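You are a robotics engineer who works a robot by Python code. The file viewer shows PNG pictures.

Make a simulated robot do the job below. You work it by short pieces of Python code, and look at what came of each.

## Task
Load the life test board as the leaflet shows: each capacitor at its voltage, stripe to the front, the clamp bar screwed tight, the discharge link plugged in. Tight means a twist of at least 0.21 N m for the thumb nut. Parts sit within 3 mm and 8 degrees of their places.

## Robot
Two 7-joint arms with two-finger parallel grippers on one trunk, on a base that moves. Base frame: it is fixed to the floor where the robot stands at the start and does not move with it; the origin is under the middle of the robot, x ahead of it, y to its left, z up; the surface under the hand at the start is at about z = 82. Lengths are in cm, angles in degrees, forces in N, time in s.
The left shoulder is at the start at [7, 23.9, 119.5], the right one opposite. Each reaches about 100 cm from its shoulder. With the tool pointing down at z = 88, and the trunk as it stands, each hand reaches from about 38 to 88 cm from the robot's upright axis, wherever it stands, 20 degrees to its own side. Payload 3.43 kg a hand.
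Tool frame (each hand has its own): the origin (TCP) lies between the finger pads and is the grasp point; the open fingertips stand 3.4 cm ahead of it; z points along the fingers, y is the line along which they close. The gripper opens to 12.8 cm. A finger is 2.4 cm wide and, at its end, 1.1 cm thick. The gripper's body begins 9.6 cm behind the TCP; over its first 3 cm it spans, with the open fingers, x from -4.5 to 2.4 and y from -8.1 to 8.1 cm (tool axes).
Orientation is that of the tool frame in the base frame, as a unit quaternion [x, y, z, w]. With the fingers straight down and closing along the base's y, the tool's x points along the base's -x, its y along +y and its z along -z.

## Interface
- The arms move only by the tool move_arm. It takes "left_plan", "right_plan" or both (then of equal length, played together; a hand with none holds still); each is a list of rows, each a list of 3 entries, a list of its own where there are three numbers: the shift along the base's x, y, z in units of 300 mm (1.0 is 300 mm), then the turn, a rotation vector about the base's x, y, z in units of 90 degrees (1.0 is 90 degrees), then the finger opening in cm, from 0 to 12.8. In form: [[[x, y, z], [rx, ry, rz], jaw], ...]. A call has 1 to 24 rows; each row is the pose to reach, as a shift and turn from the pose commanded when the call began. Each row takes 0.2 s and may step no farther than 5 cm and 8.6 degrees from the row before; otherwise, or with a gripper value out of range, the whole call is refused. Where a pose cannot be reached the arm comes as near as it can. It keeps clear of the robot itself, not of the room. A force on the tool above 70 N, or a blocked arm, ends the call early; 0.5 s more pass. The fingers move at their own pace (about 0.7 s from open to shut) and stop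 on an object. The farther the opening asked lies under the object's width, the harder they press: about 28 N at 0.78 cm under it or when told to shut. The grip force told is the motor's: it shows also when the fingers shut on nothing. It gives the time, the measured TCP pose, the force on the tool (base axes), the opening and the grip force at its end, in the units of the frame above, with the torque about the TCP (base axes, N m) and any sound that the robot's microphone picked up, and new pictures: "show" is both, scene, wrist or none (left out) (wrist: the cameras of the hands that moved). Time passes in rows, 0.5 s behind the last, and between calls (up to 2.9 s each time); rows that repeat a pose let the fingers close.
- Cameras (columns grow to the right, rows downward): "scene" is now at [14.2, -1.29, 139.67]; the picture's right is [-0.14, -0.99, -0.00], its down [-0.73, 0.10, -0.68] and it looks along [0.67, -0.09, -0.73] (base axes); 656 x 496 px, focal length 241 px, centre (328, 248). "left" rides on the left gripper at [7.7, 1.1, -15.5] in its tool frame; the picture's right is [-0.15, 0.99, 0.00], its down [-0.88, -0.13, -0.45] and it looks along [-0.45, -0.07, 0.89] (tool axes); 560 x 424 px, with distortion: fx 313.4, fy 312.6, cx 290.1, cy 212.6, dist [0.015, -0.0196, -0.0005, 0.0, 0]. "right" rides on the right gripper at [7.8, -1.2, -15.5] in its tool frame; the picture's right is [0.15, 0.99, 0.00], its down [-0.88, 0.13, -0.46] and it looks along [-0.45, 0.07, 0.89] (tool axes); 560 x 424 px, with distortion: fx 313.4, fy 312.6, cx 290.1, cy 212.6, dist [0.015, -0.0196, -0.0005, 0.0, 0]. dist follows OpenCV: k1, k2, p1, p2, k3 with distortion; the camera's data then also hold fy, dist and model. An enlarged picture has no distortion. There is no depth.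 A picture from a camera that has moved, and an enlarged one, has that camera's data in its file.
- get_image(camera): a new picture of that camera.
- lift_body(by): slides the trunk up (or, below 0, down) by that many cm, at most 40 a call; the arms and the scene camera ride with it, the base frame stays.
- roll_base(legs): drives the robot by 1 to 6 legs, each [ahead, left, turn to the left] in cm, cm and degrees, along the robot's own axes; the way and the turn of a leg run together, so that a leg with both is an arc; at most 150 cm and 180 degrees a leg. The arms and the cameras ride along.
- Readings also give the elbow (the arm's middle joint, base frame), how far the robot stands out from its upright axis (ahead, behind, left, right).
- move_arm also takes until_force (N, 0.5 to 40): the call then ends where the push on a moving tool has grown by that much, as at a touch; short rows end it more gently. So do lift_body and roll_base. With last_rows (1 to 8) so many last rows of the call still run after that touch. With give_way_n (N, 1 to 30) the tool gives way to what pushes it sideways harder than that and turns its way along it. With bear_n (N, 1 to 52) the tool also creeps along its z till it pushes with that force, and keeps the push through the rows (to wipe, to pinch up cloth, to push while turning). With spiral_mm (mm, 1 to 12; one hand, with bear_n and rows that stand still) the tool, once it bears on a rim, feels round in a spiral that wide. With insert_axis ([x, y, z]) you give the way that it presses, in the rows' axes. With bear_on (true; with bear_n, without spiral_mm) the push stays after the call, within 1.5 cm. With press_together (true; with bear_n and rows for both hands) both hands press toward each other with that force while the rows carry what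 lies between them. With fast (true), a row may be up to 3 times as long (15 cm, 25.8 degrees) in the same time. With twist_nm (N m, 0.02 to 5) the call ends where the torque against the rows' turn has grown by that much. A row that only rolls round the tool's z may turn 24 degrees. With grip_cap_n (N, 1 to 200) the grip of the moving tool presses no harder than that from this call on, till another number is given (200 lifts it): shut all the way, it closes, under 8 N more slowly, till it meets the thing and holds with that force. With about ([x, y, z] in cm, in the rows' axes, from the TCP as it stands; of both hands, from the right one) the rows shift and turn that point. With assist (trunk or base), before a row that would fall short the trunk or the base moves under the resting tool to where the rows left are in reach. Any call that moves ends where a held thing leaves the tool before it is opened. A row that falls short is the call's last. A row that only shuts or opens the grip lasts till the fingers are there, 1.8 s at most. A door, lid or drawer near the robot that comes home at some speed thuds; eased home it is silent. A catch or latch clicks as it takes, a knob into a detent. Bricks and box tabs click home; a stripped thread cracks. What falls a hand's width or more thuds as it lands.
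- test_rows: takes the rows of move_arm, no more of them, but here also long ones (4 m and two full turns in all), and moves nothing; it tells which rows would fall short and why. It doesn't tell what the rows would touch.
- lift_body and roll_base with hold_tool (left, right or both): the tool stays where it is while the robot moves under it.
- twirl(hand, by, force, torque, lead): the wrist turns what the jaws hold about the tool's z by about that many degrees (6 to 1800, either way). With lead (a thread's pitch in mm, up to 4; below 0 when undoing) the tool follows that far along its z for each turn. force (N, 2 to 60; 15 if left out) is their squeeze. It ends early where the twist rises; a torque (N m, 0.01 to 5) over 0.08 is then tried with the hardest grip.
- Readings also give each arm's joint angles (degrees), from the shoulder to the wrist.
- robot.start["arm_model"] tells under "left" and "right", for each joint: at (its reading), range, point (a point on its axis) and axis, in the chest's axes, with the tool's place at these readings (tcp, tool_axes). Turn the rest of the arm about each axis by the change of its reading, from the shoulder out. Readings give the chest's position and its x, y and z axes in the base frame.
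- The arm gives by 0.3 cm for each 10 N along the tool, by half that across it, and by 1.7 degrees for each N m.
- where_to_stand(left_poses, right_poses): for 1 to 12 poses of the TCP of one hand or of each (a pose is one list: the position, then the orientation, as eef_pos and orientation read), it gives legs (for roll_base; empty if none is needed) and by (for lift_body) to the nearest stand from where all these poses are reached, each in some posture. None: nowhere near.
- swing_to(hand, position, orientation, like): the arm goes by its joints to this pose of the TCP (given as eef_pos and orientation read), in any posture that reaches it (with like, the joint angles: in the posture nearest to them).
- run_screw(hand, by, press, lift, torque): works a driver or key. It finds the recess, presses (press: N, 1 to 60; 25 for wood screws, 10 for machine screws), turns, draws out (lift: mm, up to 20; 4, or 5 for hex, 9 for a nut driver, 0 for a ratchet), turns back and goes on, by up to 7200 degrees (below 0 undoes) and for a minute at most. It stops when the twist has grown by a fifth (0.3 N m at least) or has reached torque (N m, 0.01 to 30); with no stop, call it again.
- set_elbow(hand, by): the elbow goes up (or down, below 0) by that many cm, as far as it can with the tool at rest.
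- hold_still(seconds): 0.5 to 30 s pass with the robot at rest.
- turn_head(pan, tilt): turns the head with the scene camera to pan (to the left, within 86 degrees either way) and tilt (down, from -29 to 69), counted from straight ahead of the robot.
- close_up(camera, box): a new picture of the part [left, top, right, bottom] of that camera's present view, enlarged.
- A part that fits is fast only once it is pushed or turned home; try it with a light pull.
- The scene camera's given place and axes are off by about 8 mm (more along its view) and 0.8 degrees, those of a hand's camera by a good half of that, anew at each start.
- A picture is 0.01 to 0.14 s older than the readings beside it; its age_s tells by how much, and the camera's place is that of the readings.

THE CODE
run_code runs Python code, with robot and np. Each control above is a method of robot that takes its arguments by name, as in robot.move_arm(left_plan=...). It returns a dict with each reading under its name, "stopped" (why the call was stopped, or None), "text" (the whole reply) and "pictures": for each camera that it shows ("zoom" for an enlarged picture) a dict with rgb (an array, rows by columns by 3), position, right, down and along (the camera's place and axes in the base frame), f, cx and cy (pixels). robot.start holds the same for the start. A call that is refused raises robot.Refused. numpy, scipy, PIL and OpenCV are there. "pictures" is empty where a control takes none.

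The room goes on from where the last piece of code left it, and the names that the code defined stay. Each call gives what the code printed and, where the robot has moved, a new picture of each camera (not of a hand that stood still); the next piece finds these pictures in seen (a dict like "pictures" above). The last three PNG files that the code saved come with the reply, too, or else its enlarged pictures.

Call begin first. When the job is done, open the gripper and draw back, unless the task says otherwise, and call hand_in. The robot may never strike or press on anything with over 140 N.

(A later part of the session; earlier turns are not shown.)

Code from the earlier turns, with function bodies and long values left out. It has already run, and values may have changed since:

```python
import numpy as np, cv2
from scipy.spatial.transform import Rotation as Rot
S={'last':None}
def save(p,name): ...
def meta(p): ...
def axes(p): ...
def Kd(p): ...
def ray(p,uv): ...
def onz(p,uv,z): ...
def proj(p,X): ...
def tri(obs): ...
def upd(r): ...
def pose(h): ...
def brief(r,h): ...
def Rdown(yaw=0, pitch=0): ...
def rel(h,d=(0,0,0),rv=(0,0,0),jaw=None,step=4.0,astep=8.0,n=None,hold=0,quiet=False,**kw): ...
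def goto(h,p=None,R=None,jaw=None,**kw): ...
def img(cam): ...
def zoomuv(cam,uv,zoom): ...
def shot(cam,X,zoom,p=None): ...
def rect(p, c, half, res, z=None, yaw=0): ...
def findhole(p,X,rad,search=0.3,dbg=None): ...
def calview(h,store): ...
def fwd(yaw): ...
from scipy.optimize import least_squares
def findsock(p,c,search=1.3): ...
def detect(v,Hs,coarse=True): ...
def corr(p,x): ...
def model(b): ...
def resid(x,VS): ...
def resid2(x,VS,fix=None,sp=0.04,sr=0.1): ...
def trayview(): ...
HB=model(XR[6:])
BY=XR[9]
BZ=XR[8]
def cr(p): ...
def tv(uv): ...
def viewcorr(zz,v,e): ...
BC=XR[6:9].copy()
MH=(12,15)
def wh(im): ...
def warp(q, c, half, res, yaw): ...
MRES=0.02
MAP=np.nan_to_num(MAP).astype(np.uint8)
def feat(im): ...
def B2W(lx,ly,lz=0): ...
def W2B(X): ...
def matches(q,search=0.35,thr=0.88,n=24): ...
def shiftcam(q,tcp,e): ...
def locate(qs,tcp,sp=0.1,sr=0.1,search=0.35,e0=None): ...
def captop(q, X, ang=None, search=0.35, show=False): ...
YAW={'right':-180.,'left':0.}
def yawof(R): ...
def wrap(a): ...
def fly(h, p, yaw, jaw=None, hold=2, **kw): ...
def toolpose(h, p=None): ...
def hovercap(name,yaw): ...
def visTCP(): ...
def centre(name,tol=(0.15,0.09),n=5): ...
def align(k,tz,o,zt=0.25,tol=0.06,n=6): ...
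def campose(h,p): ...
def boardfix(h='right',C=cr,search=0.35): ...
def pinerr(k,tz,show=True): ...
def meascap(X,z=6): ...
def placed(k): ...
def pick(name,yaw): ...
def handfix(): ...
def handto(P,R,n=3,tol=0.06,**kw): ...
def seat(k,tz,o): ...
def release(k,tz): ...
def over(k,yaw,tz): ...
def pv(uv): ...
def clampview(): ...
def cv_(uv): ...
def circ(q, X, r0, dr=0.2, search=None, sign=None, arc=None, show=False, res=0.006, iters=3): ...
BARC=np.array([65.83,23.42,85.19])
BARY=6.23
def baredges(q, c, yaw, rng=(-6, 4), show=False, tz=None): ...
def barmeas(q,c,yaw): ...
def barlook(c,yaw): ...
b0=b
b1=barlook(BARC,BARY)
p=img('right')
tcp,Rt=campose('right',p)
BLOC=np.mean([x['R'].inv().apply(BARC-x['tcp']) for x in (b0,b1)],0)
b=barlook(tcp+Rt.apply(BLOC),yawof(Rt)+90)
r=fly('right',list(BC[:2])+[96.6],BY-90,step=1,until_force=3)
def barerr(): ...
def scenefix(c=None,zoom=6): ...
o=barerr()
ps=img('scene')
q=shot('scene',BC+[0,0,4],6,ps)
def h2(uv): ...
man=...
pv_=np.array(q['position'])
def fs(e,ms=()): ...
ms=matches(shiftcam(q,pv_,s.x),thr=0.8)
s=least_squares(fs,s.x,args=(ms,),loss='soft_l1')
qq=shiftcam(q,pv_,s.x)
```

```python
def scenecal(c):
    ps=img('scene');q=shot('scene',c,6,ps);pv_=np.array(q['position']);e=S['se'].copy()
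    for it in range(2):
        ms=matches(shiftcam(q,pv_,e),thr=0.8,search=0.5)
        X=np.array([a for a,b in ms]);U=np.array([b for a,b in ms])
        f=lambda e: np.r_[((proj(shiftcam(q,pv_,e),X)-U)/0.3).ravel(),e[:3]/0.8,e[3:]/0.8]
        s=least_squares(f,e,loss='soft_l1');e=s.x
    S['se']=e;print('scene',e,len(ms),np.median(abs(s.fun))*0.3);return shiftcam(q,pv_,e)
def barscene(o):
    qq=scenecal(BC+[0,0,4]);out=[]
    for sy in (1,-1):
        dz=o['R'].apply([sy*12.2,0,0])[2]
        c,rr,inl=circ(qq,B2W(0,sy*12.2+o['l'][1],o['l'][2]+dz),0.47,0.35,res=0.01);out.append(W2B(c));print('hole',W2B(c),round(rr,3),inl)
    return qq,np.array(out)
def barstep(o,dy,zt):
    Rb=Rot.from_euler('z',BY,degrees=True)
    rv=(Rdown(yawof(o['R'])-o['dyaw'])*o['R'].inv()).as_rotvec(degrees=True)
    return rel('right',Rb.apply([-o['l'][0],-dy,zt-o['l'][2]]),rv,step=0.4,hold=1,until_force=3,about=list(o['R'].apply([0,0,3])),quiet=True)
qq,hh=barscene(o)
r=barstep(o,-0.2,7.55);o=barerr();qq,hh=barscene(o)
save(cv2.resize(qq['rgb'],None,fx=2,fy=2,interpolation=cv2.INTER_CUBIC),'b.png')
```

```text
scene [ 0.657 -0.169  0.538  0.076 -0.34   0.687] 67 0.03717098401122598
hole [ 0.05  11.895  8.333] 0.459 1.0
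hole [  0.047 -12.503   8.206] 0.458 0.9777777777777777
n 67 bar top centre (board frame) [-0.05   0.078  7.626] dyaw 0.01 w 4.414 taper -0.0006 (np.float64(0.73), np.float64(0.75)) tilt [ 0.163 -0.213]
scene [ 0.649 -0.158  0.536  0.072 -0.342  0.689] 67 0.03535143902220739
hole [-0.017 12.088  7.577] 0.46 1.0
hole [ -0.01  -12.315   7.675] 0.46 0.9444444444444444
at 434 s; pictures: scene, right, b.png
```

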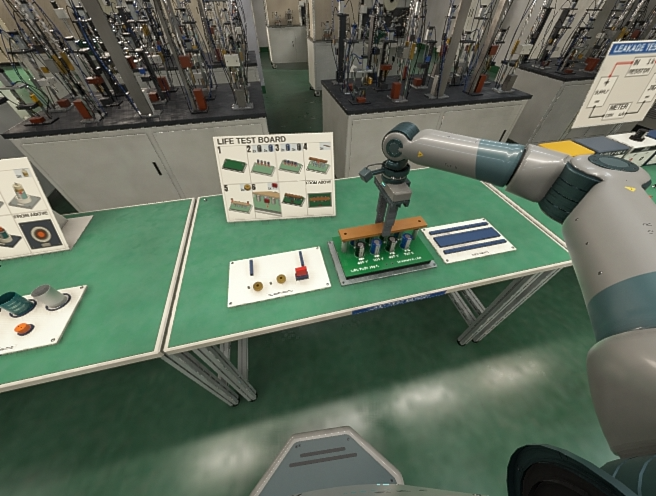

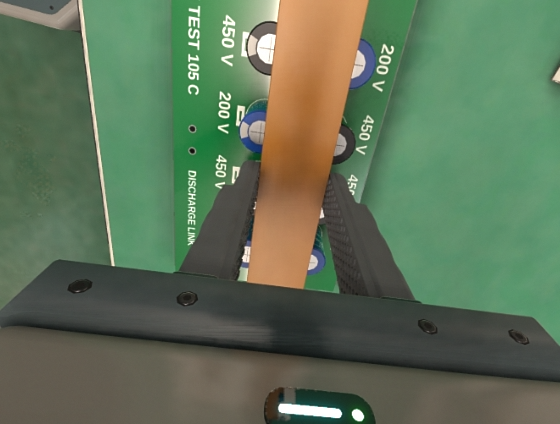

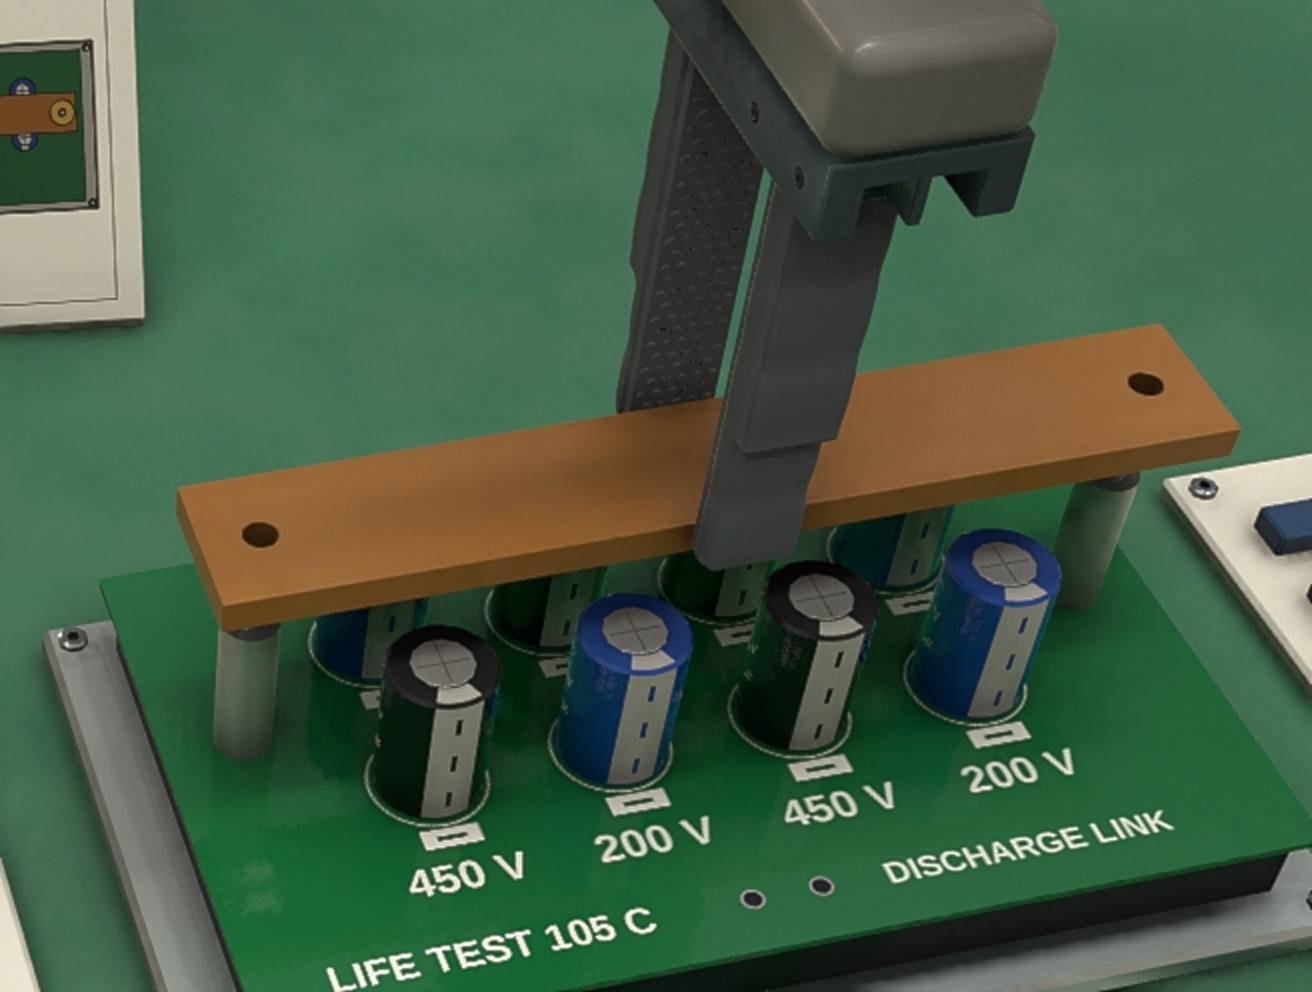

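```python
r=barstep(o,-0.09,7.42);o=barerr();qq,hh=barscene(o)
Rb=Rot.from_euler('z',BY,degrees=True)
r=rel('right',Rb.apply([-o['l'][0]*0.5,-hh[:,1].mean()*0.5,-0.7]),n=7,hold=1,until_force=3);o=barerr();qq,hh=barscene(o)
save(cv2.resize(qq['rgb'],None,fx=2,fy=2,interpolation=cv2.INTER_CUBIC),'b.png')
```

```text
n 68 bar top centre (board frame) [-0.013  0.192  7.41 ] dyaw -0.02 w 4.415 taper -0.0011 (np.float64(0.73), np.float64(0.75)) tilt [ 0.182 -0.225]
scene [ 0.648 -0.148  0.521  0.063 -0.345  0.677] 68 0.035219608885199705
hole [ 0.022 12.2    7.358] 0.46 1.0
hole [  0.011 -12.183   7.462] 0.458 0.9666666666666667
right t 436.2 pos [ 67.53 -10.5   95.06] q [ 0.668  0.744 -0.001  0.002] F [-0.5, -0.2, -2.6] M [-0.01, 0.0, 0.0] w 4.36 g 27.6 stop None
   > right joints allow a turn about the tool's z of: [220.0, -120.0]
n 67 bar top centre (board frame) [0.008 0.217 6.723] dyaw -0.02 w 4.42 taper -0.0017 (np.float64(0.73), np.float64(0.72)) tilt [ 0.154 -0.23 ]
scene [ 0.646 -0.171  0.54   0.081 -0.344  0.69 ] 67 0.03579676253187358
hole [ 0.058 12.22   6.671] 0.459 1.0
hole [  0.047 -12.175   6.775] 0.458 0.9888888888888889
at 436 s; pictures: scene, right, b.png
```

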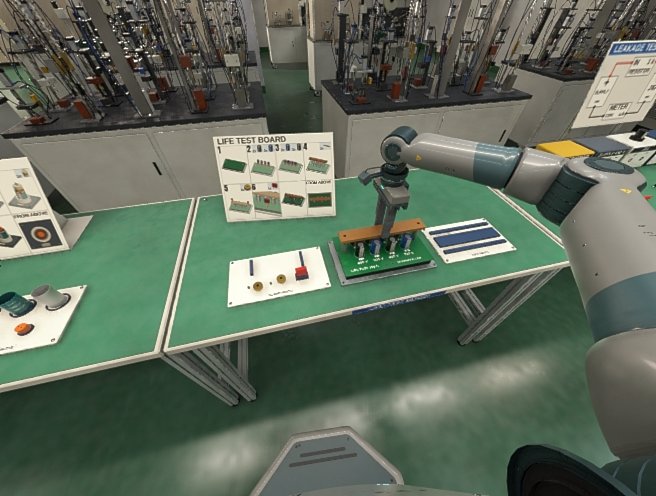

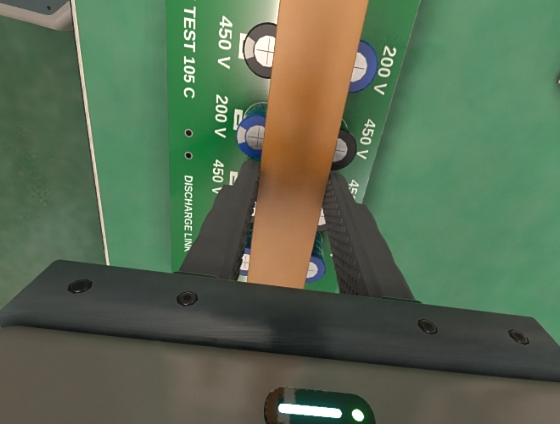

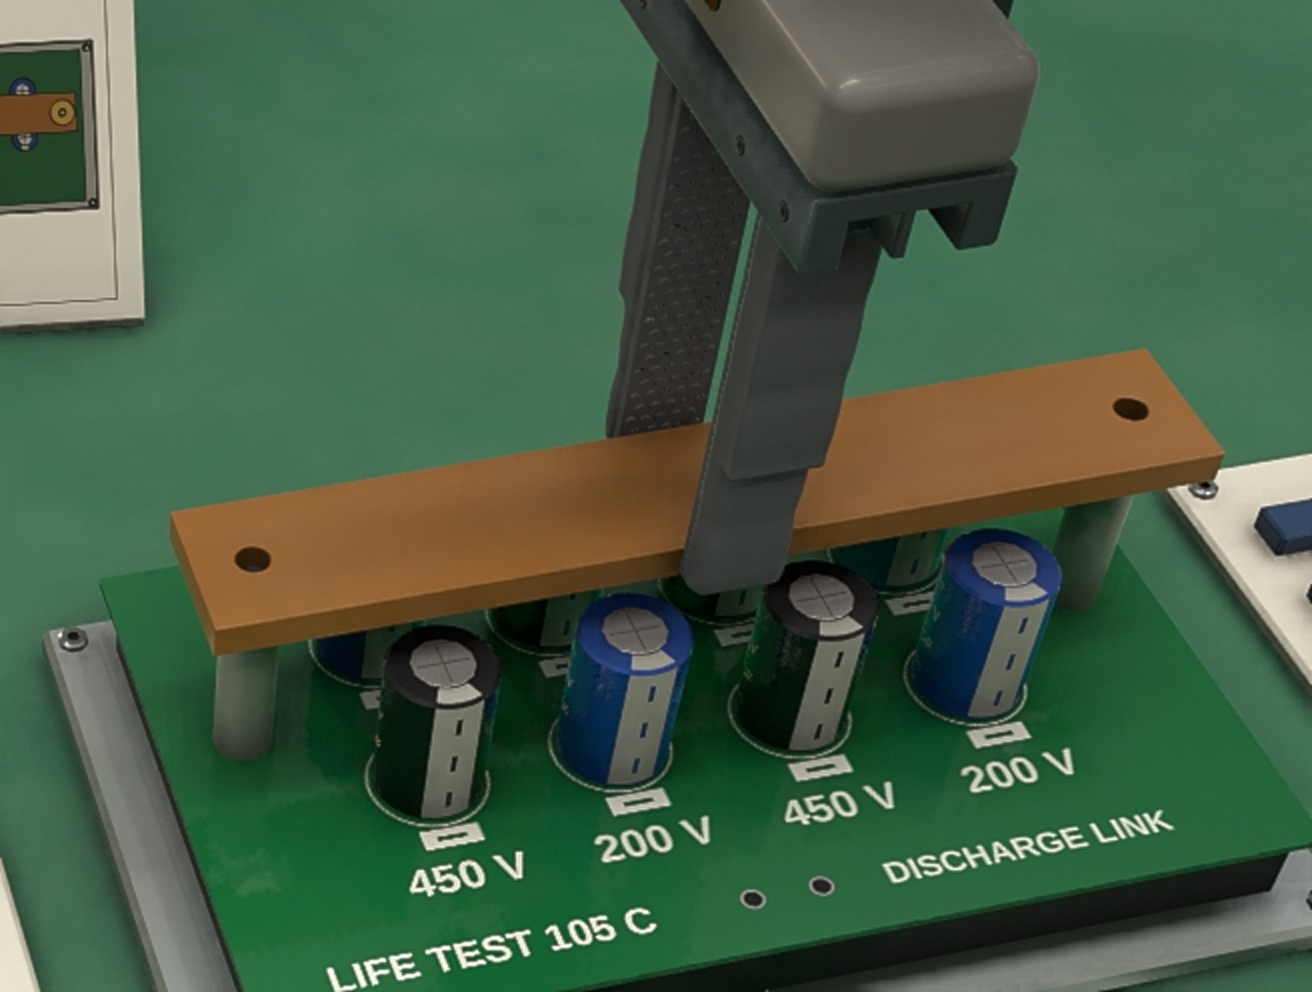

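```python
r=rel('right',(0,0,-1.7),n=14,hold=1,until_force=7);o=barerr()
qq=scenecal(BC+[0,0,4]);save(cv2.resize(qq['rgb'],None,fx=2,fy=2,interpolation=cv2.INTER_CUBIC),'b.png')
```

```text
right t 439.7 pos [ 67.69 -10.55  93.76] q [0.667 0.745 0.    0.   ] F [1.0, 0.3, 0.6] M [0.1, 0.04, -0.02] w 4.36 g 27.7 stop stopped in row 15 (right hand): the force on the tool changed by as much as was asked; the commanded pose now lies on the row's line, as far along as the tool got
   > right joints allow a turn about the tool's z of: [220.0, -120.0]
   > stopped in row 15 (right hand): the force on the tool changed by as much as was asked; the commanded pose now lies on the row's line, as far along as the tool got
n 64 bar top centre (board frame) [0.055 0.219 5.5  ] dyaw -0.02 w 4.417 taper -0.0009 (np.float64(0.8), np.float64(0.77)) tilt [ 0.1  -0.07]
scene [ 0.629 -0.207  0.568  0.106 -0.337  0.714] 67 0.03405914089876205
at 440 s; pictures: scene, right, b.png
```

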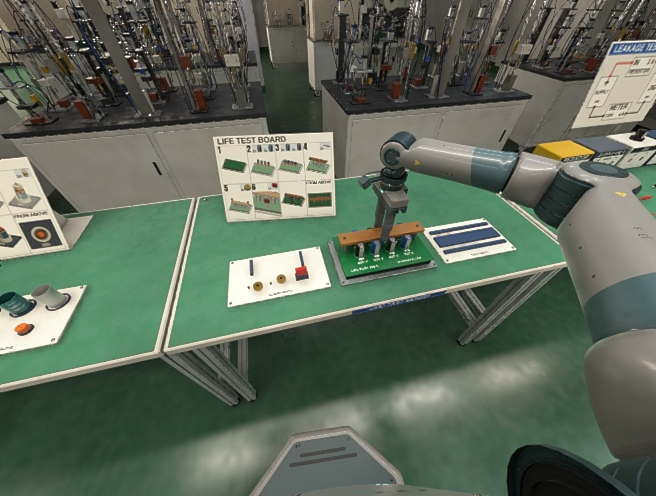

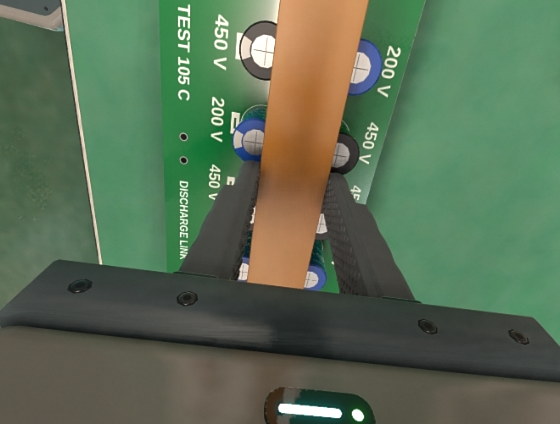

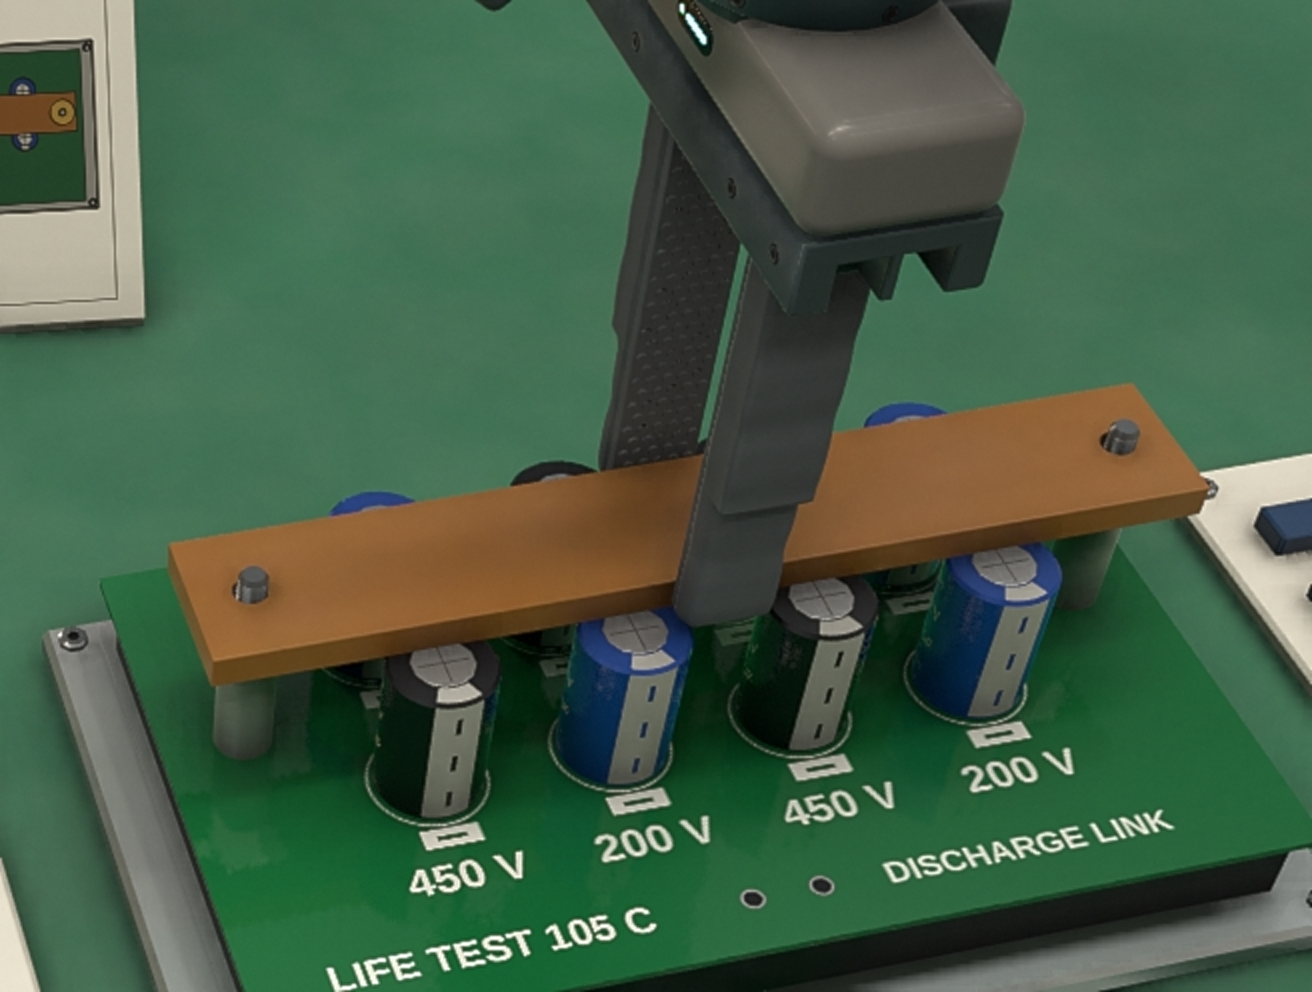

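```python
r=rel('right',jaw=5.2,hold=1)
r=rel('right',(0,0,6),step=1.5,until_force=4)
NUT={'R':np.array([59.05,21.83,84.42]),'L':np.array([57.22,28.55,84.42])}
def measnut(X,zoom=6,arc=None,C=None):
    p=img('right');tcp,Rt=campose('right',p);q=cr(shot('right',X,zoom,cr(p)))
    c,rr,inl,im=circ(q,X,1.4,0.3,show=True);c2,r2,inl2=circ(q,c,0.44,0.08)
    loc=Rt.inv().apply(c-tcp);print('nut',c,round(rr,4),round(inl,2),'hole',c2-c,round(r2,3),round(inl2,2),'tool',loc)
    return dict(c=c,r=rr,tool=loc,tcp=tcp,R=Rt,im=im,q=q,p=p)
r=fly('right',list(NUT['R'][:2])+[99],-83.8,jaw=4.4,quiet=True)
r=fly('right',list(NUT['R'][:2])+[92],-83.8,quiet=True,until_force=4)
m=measnut(NUT['R']);save(m['im'],'a.png')
save(shot('scene',NUT['R'],7),'b.png');save(shot('scene',BC+[0,0,4],6),'c.png')
```

```text
right t 440.4 pos [ 67.68 -10.56  93.78] q [0.667 0.745 0.    0.   ] F [0.0, 0.0, 0.1] M [-0.02, 0.01, 0.02] w 5.22 g 0.1 stop None
   > right joints allow a turn about the tool's z of: [220.0, -120.0]
right t 444.1 pos [ 67.78 -10.59  99.93] q [0.667 0.745 0.    0.   ] F [-0.5, 0.2, -0.3] M [-0.03, 0.0, 0.06] w 5.22 g 0.0 stop None
   > right joints allow a turn about the tool's z of: [220.0, -120.0]
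nut [58.966 21.757 84.42 ] 1.3964 0.93 hole [-0.002 -0.001  0.   ] 0.438 1.0 tool [-0.135 -0.277  7.703]
at 450 s; pictures: scene, right, a.png, b.png, c.png
```

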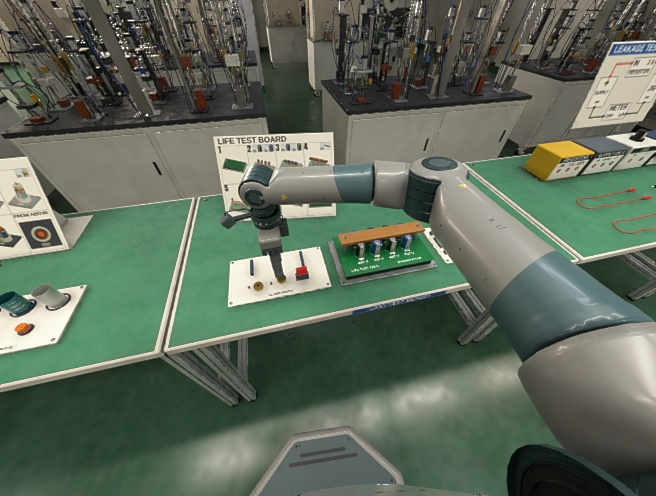

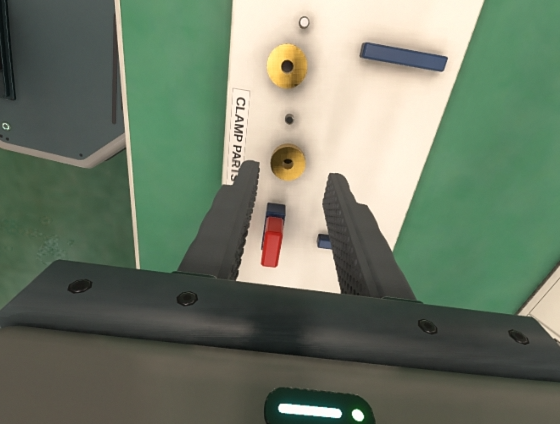

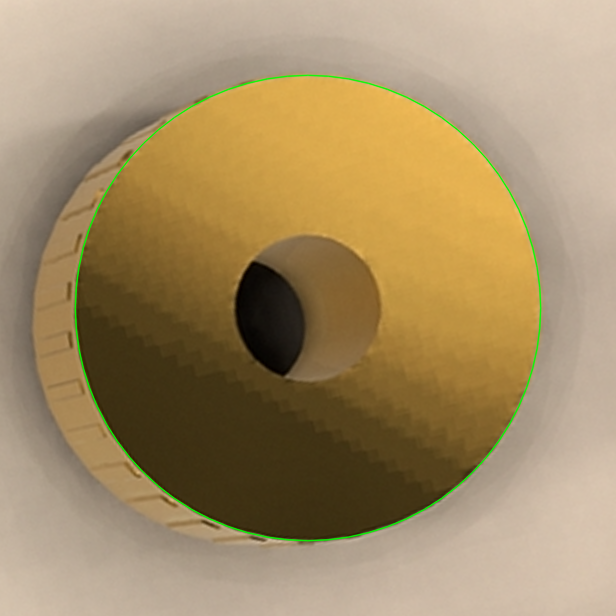

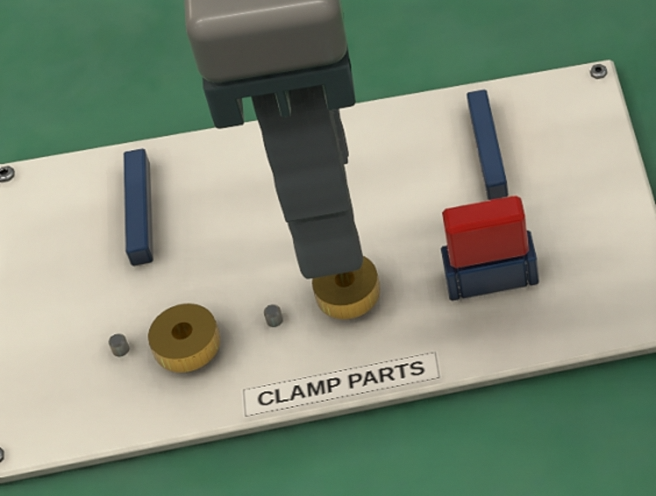

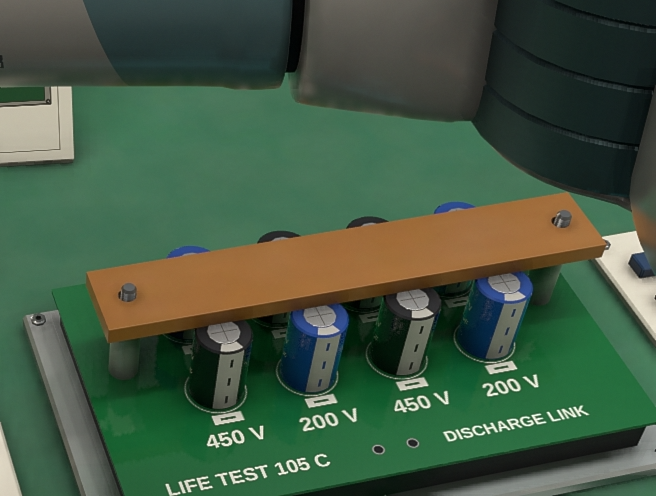

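```python
def picknut(k,yaw=-83.8):
    X=NUT[k].copy();X[2]=84.37
    m=measnut(X);d=np.r_[m['c'][:2],86.8]-m['tcp'];rv=(Rdown(yaw)*m['R'].inv()).as_rotvec(degrees=True)
    rel('right',(d[0],d[1],-1),rv,quiet=True,hold=1)
    r=rel('right',(0,0,d[2]+1),step=1.0,hold=1,until_force=3,quiet=True); assert not r['stopped'],r['stopped']
    for i in range(6):
        m=measnut(X);tz=m['tool'][2]+(1.4/m['r']-1)*18
        print('tz',tz)
        if abs(m['tool'][0])<0.06 and abs(m['tool'][1])<0.07: break
        d=m['c']-m['tcp'];d[2]=0;rel('right',d*0.85,hold=1,quiet=True)
    r=rel('right',jaw=0,hold=1); assert 2.5<r['right_width']<2.9
    m=measnut(X)
    rel('right',(0,0,2),step=0.6,quiet=True);r=rel('right',(0,0,9.5),step=3)
    return inhand(m['tool'][2])
def inhand(tz):
    p=img('right');tcp,Rt=campose('right',p);m=measnut(tcp+Rt.apply([0,0,tz]))
    tz=tz+(1.4/m['r']-1)*(15.55+0.6+tz);m=measnut(tcp+Rt.apply([0,0,tz]));return m
m=picknut('R');save(m['im'],'a.png');save(m['q'],'b.png')
tcp,Rt=pose('right');save(shot('scene',tcp+[0,0,-3],8),'c.png')
```

```text
nut [58.969 21.743 84.37 ] 1.3981 0.94 hole [-0.003 -0.002  0.   ] 0.438 0.98 tool [-0.149 -0.276  7.753]
nut [59.082 21.633 84.37 ] 1.4058 0.91 hole [-0.002 -0.001  0.   ] 0.442 0.96 tool [-0.238  0.107  2.618]
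tz 2.543769179726061
nut [59.03  21.708 84.37 ] 1.4002 0.94 hole [-0.001 -0.001  0.   ] 0.439 0.98 tool [0.019 0.009 2.615]
tz 2.612018361246383
right t 454.2 pos [59.02 21.71 86.88] q [ 0.668  0.744 -0.003  0.   ] F [1.2, -0.3, 0.3] M [-0.07, 0.02, 0.01] w 2.69 g 27.7 stop None
   > right joints allow a turn about the tool's z of: [200.0, -150.0]
nut [59.032 21.722 84.37 ] 1.3999 0.8 hole [-0.002 -0.002  0.   ] 0.439 0.96 tool [0.037 0.003 2.614]
right t 456.9 pos [59.15 21.83 98.41] q [ 0.668  0.744 -0.003  0.   ] F [0.3, -0.1, -0.6] M [0.02, 0.01, -0.01] w 2.69 g 28.0 stop None
   > right joints allow a turn about the tool's z of: [190.0, -150.0]
nut [59.351 21.734 95.835] 1.3988 0.77 hole [-0.001  0.001  0.   ] 0.441 0.98 tool [0.042 0.005 2.614]
nut [59.353 21.728 95.819] 1.3998 0.77 hole [-0.001  0.001  0.   ] 0.441 0.98 tool [0.035 0.005 2.63 ]
at 457 s; pictures: scene, right, a.png, b.png, c.png
```

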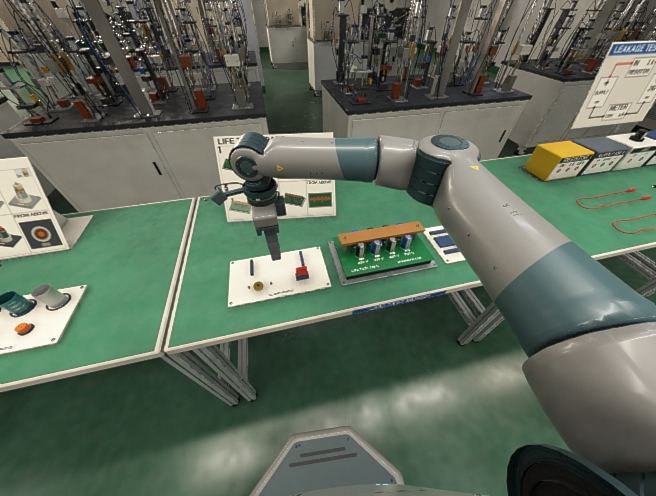

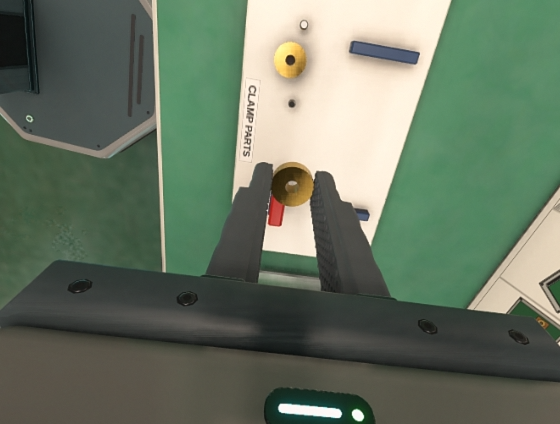

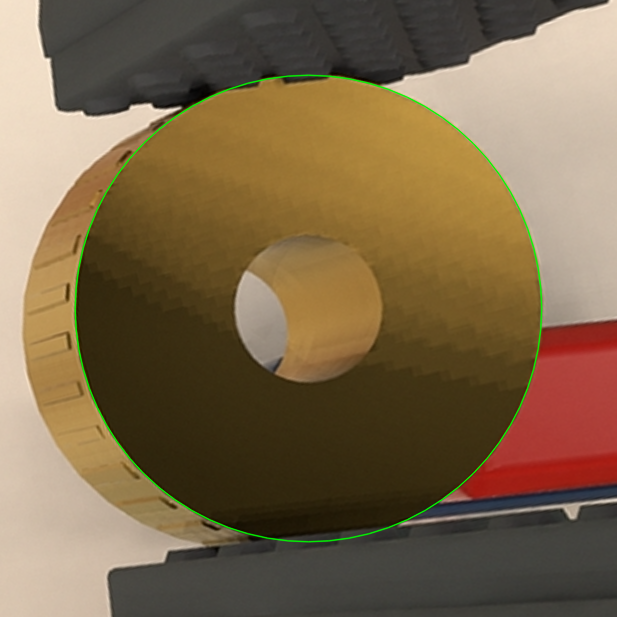

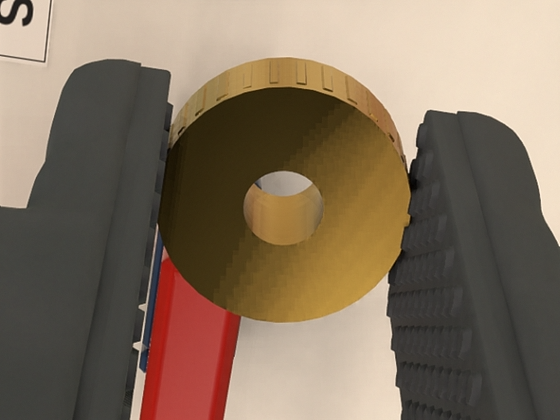

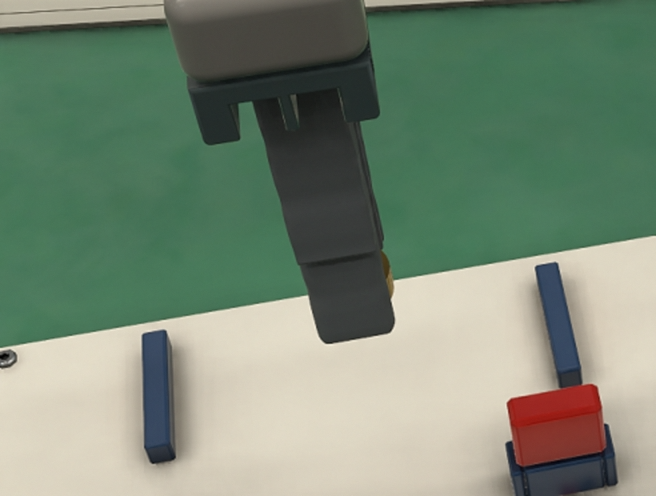

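```python
STUD={'R':B2W(0,-12.2,6.245),'L':B2W(0,12.2,6.245)};NH=1.35
def nuterr(k,tz):
    e,n,med,p=boardfix();tcp,Rt=campose('right',p);Re=Rot.from_rotvec(np.radians(e[3:]));t2=tcp+e[:3];R2=Re*Rt
    X=tcp+Rt.apply([0,0,tz]);q=cr(shot('right',X+[0,0,-0.6],5,cr(p)));c,rr,inl=circ(q,X,1.4,0.25)
    loc=Rt.inv().apply(c-tcp);err=t2+R2.apply(loc+[0,0,NH])-STUD[k]
    print('n',n,'tcp',t2,'nut in tool',loc,'r',round(rr,4),round(inl,2),'| bottom-stud',err,'tilt',np.degrees(R2.apply([0,0,1])[:2]),'yaw',round(yawof(R2),1))
    return dict(err=err,R=R2,tcp=t2,q=shiftcam(q,tcp,e),loc=loc,r=rr)
def nutalign(k,tz,o,zt=0.25,tol=0.04,n=6):
    for i in range(n):
        e=o['err'];rv=(Rdown(yawof(o['R']))*o['R'].inv()).as_rotvec(degrees=True)
        if np.linalg.norm(e[:2])<tol and e[2]<zt+0.15 and np.linalg.norm(rv)<0.3: break
        if np.linalg.norm(rv)<0.2: rv*=0
        r=rel('right',[-e[0]*0.85,-e[1]*0.85,(zt-e[2])*0.85],rv,step=1,hold=1,quiet=True,until_force=3,about=list(o['R'].apply([0,0,4])));assert not r['stopped']
        o=nuterr(k,tz)
    return o
tz=m['tool'][2]
fly('right',(60,21,101),-83.8,quiet=True,hold=0)
r=fly('right',list(STUD['R'][:2])+[101],0)
r=fly('right',list(STUD['R'][:2])+[97.5],0,step=1.5,until_force=3,quiet=True)
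o=nuterr('R',tz);o=nutalign('R',tz,o)
save(o['q'],'a.png');save(shot('scene',STUD['R']+[0,0,1],10),'b.png')
```

```text
right t 460.7 pos [ 68.75 -22.82 101.17] q [ 0.002  1.    -0.001 -0.001] F [-0.9, 0.2, -0.4] M [-0.01, -0.01, 0.0] w 2.69 g 27.9 stop None
   > right joints allow a turn about the tool's z of: [320.0, -20.0]
n 77 tcp [ 69.119 -22.69   97.452] nut in tool [0.03  0.007 2.63 ] r 1.4023 0.64 | bottom-stud [0.032 0.163 1.453] tilt [-0.111  0.278] yaw 0.2
n 72 tcp [ 69.045 -22.666  96.478] nut in tool [0.029 0.004 2.629] r 1.4034 0.66 | bottom-stud [-0.015  0.143  0.479] tilt [ 0.264 -0.325] yaw 0.2
n 72 tcp [ 69.124 -22.841  96.247] nut in tool [0.031 0.005 2.63 ] r 1.4004 0.71 | bottom-stud [0.025 0.009 0.248] tilt [-0.267  0.252] yaw 0.2
n 72 tcp [ 69.104 -22.906  96.239] nut in tool [0.03  0.005 2.63 ] r 1.4036 0.67 | bottom-stud [ 0.03  -0.064  0.239] tilt [0.073 0.13 ] yaw 0.2
n 71 tcp [ 69.007 -22.919  96.235] nut in tool [0.03  0.006 2.63 ] r 1.403 0.67 | bottom-stud [-0.056 -0.077  0.236] tilt [0.227 0.126] yaw 0.2
n 71 tcp [ 69.022 -22.765  96.225] nut in tool [0.03  0.005 2.63 ] r 1.4016 0.7 | bottom-stud [-0.05   0.045  0.225] tilt [ 0.112 -0.333] yaw 0.2
n 72 tcp [ 69.131 -22.818  96.308] nut in tool [0.031 0.005 2.63 ] r 1.3995 0.69 | bottom-stud [0.024 0.024 0.309] tilt [-0.389  0.145] yaw 0.2
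at 468 s; pictures: scene, right, a.png, b.png
```

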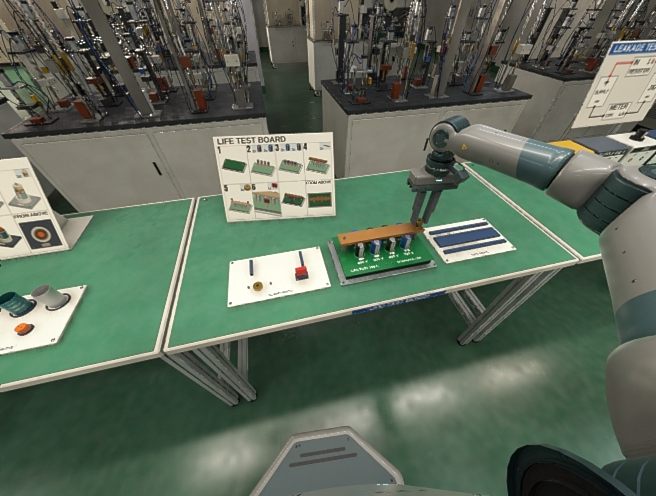

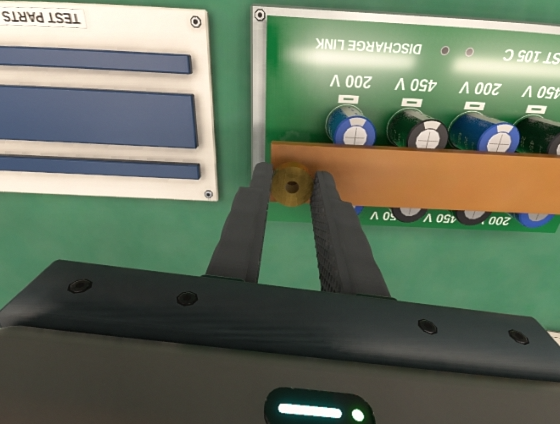

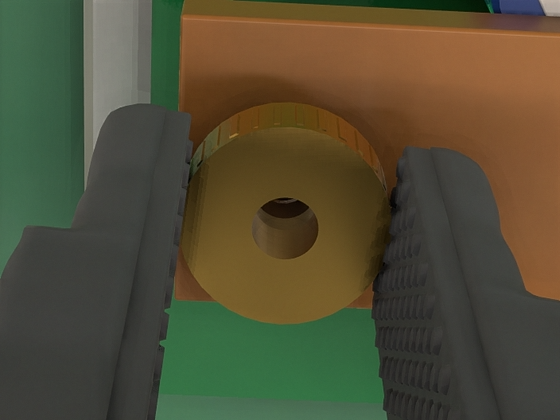

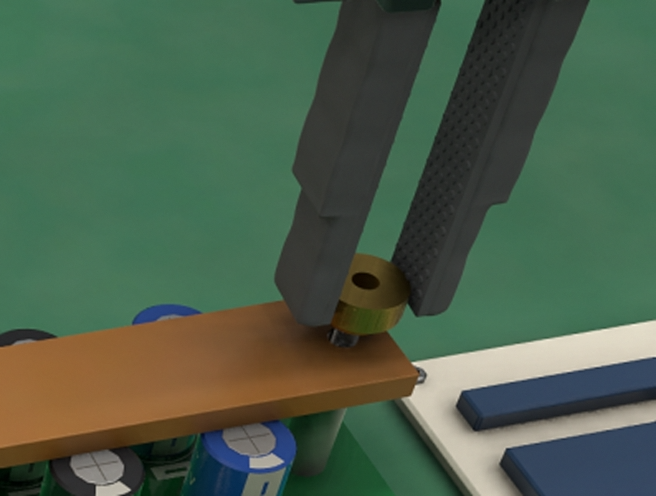

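```python
r=rel('right',(-0.02,-0.02,-1.0),n=10,hold=1,until_force=3.5);o=nuterr('R',tz)
save(o['q'],'a.png');save(shot('scene',STUD['R']+[0,0,1],10),'b.png')
```

```text
right t 469.9 pos [ 69.13 -22.84  95.86] q [-0.003  1.     0.001 -0.003] F [-0.2, 0.6, 0.4] M [0.02, -0.04, 0.0] w 2.69 g 28.0 stop stopped in row 7 (right hand): the force on the tool changed by as much as was asked; the commanded pose now lies on the row's line, as far along as the tool got
   > right joints allow a turn about the tool's z of: [320.0, -20.0]
   > stopped in row 7 (right hand): the force on the tool changed by as much as was asked; the commanded pose now lies on the row's line, as far along as the tool got
n 73 tcp [ 69.145 -22.816  95.873] nut in tool [0.045 0.006 2.63 ] r 1.4014 0.64 | bottom-stud [ 0.023  0.025 -0.126] tilt [-0.401  0.104] yaw 0.2
at 470 s; pictures: scene, right, a.png, b.png
```

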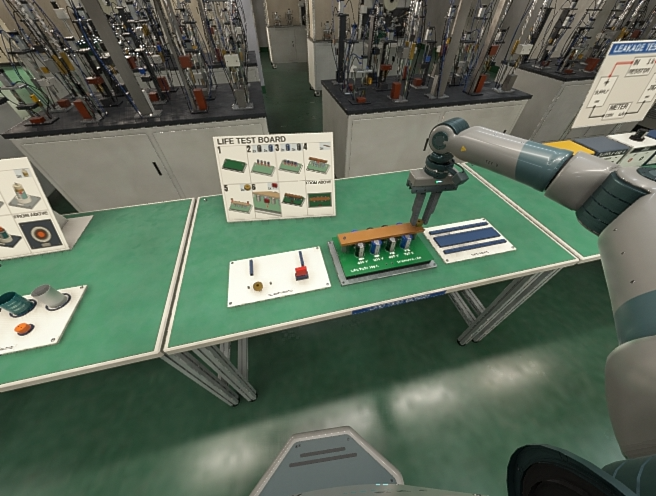

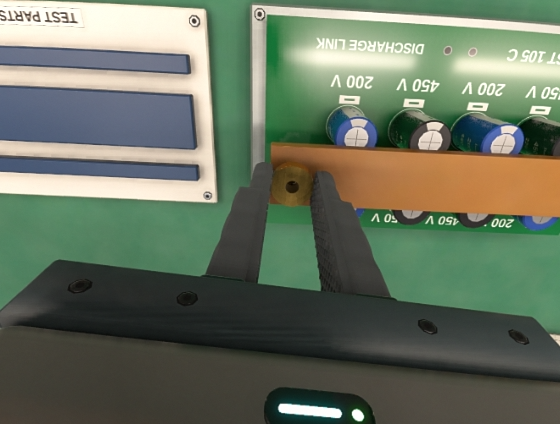

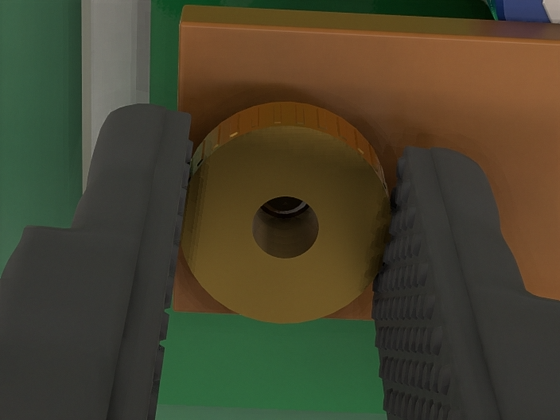

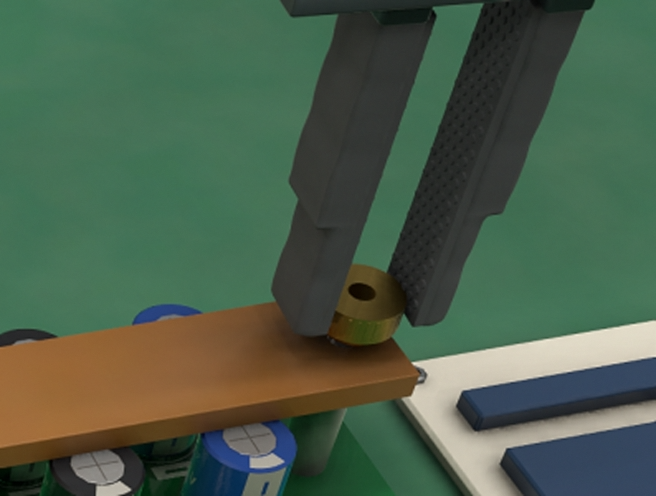

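```python
def turn(deg,dz=0,**kw):
    r=rel('right',(0,0,dz),(0,0,-deg),astep=8,hold=kw.pop('hold',2),**kw)
    YAW['right']=YAW['right']-deg if not r['stopped'] else YAW['right']+wrap(yawof(pose('right')[1])-(YAW['right']-deg/2))-deg/2
    return r
r=rel('right',(0,0,-0.12),n=2,hold=3)
for i in range(3):
    r=turn(100,-0.035,twist_nm=0.15);o=nuterr('R',tz)
    if r['stopped']: break
save(o['q'],'a.png');save(shot('scene',STUD['R']+[0,0,1],10),'b.png')
```

```text
right t 471.1 pos [ 69.13 -22.83  95.86] q [-0.002  1.     0.    -0.004] F [-0.8, -1.3, 2.0] M [-0.05, 0.02, 0.03] w 2.69 g 28.2 stop None
   > right joints allow a turn about the tool's z of: [320.0, -20.0]
right t 474.3 pos [ 69.1  -22.92  95.84] q [0.765 0.644 0.    0.   ] F [-2.5, -2.1, 2.6] M [0.0, 0.14, 0.05] w 2.69 g 28.5 stop None
   > right joints allow a turn about the tool's z of: [220.0, -120.0]
n 53 tcp [ 69.04 -22.9   95.84] nut in tool [0.042 0.003 2.63 ] r 1.4016 0.79 | bottom-stud [-0.004 -0.031 -0.16 ] tilt [-0.069  0.018] yaw -99.7
right t 477.7 pos [ 68.96 -22.89  95.81] q [ 0.985 -0.174 -0.002  0.   ] F [-4.1, -1.5, 3.2] M [0.06, 0.06, 0.05] w 2.69 g 28.1 stop None
   > right joints allow a turn about the tool's z of: [120.0, -220.0]
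n 52 tcp [ 68.976 -22.802  95.808] nut in tool [0.035 0.006 2.63 ] r 1.4012 0.72 | bottom-stud [-0.052  0.011 -0.191] tilt [-0.133  0.048] yaw 160.0
right t 480.8 pos [ 69.08 -22.87  95.73] q [-0.501  0.865  0.002 -0.001] F [-2.8, 0.6, 3.2] M [0.03, -0.05, 0.03] w 2.69 g 27.6 stop None
   > right joints allow a turn about the tool's z of: [20.0, -320.0]
n 51 tcp [ 69.09  -22.755  95.765] nut in tool [0.032 0.007 2.63 ] r 1.4008 0.79 | bottom-stud [ 0.005  0.056 -0.234] tilt [-0.205  0.113] yaw 60.3
at 481 s; pictures: scene, right, a.png, b.png
```

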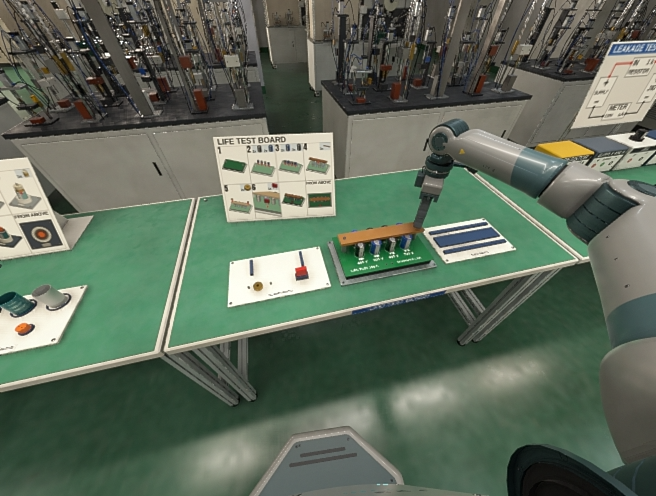

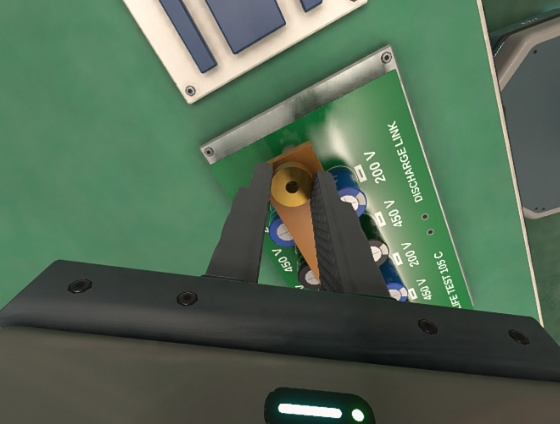

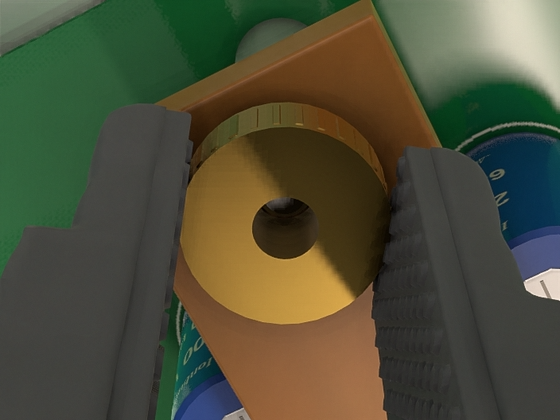

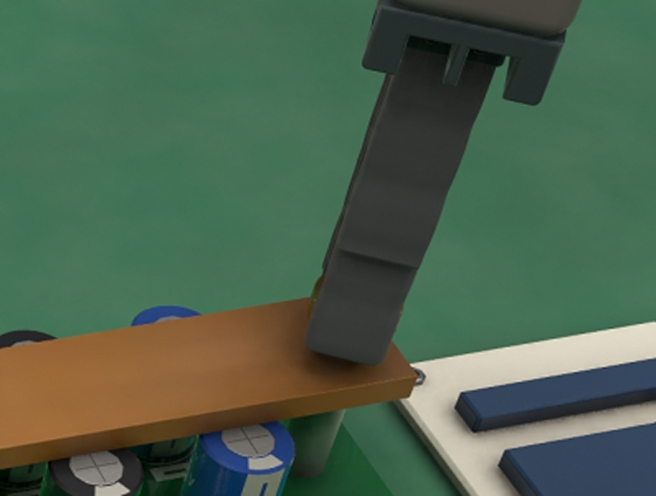

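```python
r=rel('right',(0,0,0.5),n=7,until_force=5);o=nuterr('R',tz)
assert r['stopped'] and o['err'][2]<-0.18
def regrip(k,bottom,y0,tzw=2.6):
    # open, wind back to yaw y0, centre on the stud, close
    rel('right',jaw=3.7,hold=1,quiet=True)
    while YAW['right']<y0-1:
        r=turn(-min(150,y0-YAW['right']),quiet=True,hold=0);assert not r['stopped']
    P=STUD[k]+[0,0,bottom+NH+tzw]
    for i in range(5):
        t,Rr=handfix();d=P-t;rv=(Rdown(y0)*Rr.inv()).as_rotvec(degrees=True)
        if np.linalg.norm(d[:2])<0.06 and abs(d[2])<0.07 and np.linalg.norm(rv)<0.5: break
        rel('right',d*0.85,rv*(0.7 if np.linalg.norm(rv)>0.3 else 0),hold=1,quiet=True)
    r=rel('right',jaw=0,hold=2,quiet=True);print('grip',r['right_width'],r['right_ft_force'],r['right_moment'])
    t,Rr=handfix();tz=t[2]-(STUD[k][2]+bottom+NH);o=nuterr(k,tz)
    return tz,o
bottom=o['err'][2]
for s_ in range(3):
    tz,o=regrip('R',bottom,0)
    for i in range(2):
        r=turn(150,-0.052,twist_nm=0.1,quiet=True);print(r['right_ft_force'],r['right_moment'],r['stopped'])
        if r['stopped']: break
    o=nuterr('R',tz);bottom=o['err'][2]
    if r['stopped']: break
save(o['q'],'a.png');save(shot('scene',STUD['R']+[0,0,1],10),'b.png')
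```

```text
right t 482.7 pos [ 69.08 -22.87  95.73] q [-0.5    0.866  0.001 -0.002] F [-1.0, 0.8, -0.2] M [0.0, 0.0, -0.01] w 2.69 g 28.3 stop stopped in row 7 (right hand): the force on the tool changed by as much as was asked; the commanded pose now lies on the row's line, as far along as the tool got
   > right joints allow a turn about the tool's z of: [20.0, -320.0]
   > stopped in row 7 (right hand): the force on the tool changed by as much as was asked; the commanded pose now lies on the row's line, as far along as the tool got
n 51 tcp [ 69.091 -22.752  95.768] nut in tool [0.033 0.007 2.63 ] r 1.4015 0.78 | bottom-stud [ 0.003  0.055 -0.231] tilt [-0.24   0.064] yaw 60.1
hand [ 69.131 -22.812  95.727] tilt [-0.451  0.155] yaw -0.06 n 72
hand [ 69.015 -22.823  95.765] tilt [-0.037  0.067] yaw 0.08 n 70
grip 2.7 [0.8, -0.3, -0.9] [-0.03, -0.03, -0.04]
hand [ 69.008 -22.809  95.751] tilt [-0.023  0.034] yaw 0.07 n 71
n 71 tcp [ 69.008 -22.809  95.751] nut in tool [-0.077  0.004  2.612] r 1.4011 0.68 | bottom-stud [ 0.034  0.025 -0.231] tilt [-0.022  0.034] yaw 0.1
[3.0, 2.6, -0.4] [0.0, -0.05, 0.05] None
[-3.5, -1.7, -0.1] [-0.04, -0.03, 0.01] None
n 47 tcp [ 69.033 -22.83   95.653] nut in tool [-0.069  0.005  2.612] r 1.4011 0.8 | bottom-stud [ 0.002  0.047 -0.328] tilt [-0.163 -0.176] yaw 60.2
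hand [ 69.127 -22.841  95.632] tilt [-0.129 -0.033] yaw -0.11 n 69
hand [ 69.045 -22.823  95.644] tilt [-0.135 -0.065] yaw 0.01 n 69
grip 2.7 [0.3, 2.5, -1.0] [0.04, 0.0, -0.01]
hand [ 69.03  -22.808  95.649] tilt [-0.153 -0.036] yaw 0.0 n 70
n 70 tcp [ 69.029 -22.809  95.65 ] nut in tool [-0.058  0.004  2.608] r 1.4004 0.64 | bottom-stud [ 0.027  0.02  -0.328] tilt [-0.152 -0.035] yaw 0.0
[3.2, -0.6, 0.5] [0.04, -0.01, 0.03] None
[-0.8, -0.4, -0.2] [0.05, 0.0, 0.04] None
n 45 tcp [ 69.023 -22.826  95.558] nut in tool [-0.056  0.004  2.608] r 1.4014 0.73 | bottom-stud [ 0.007  0.049 -0.42 ] tilt [ 0.134 -0.033] yaw 60.3
hand [ 69.011 -22.88   95.508] tilt [-0.197 -0.042] yaw 0.07 n 69
hand [ 69.038 -22.737  95.599] tilt [-0.183 -0.049] yaw 0.08 n 72
hand [ 69.026 -22.816  95.562] tilt [-0.189 -0.045] yaw 0.06 n 68
grip 2.72 [0.2, 2.2, 0.6] [0.01, -0.05, 0.02]
hand [ 69.009 -22.808  95.54 ] tilt [ 0.137 -0.055] yaw 0.07 n 64
n 64 tcp [ 69.008 -22.808  95.542] nut in tool [-0.06   0.003  2.591] r 1.4001 0.62 | bottom-stud [ 0.029  0.018 -0.419] tilt [ 0.138 -0.058] yaw 0.1
[0.5, 3.6, -0.7] [0.05, -0.04, 0.02] None
[-0.3, -1.0, 0.5] [-0.01, -0.06, 0.06] None
n 46 tcp [ 69.027 -22.819  95.45 ] nut in tool [-0.053  0.002  2.591] r 1.3992 0.77 | bottom-stud [ 0.008  0.04  -0.51 ] tilt [ 0.067 -0.214] yaw 60.3
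at 542 s; pictures: scene, right, a.png, b.png
```

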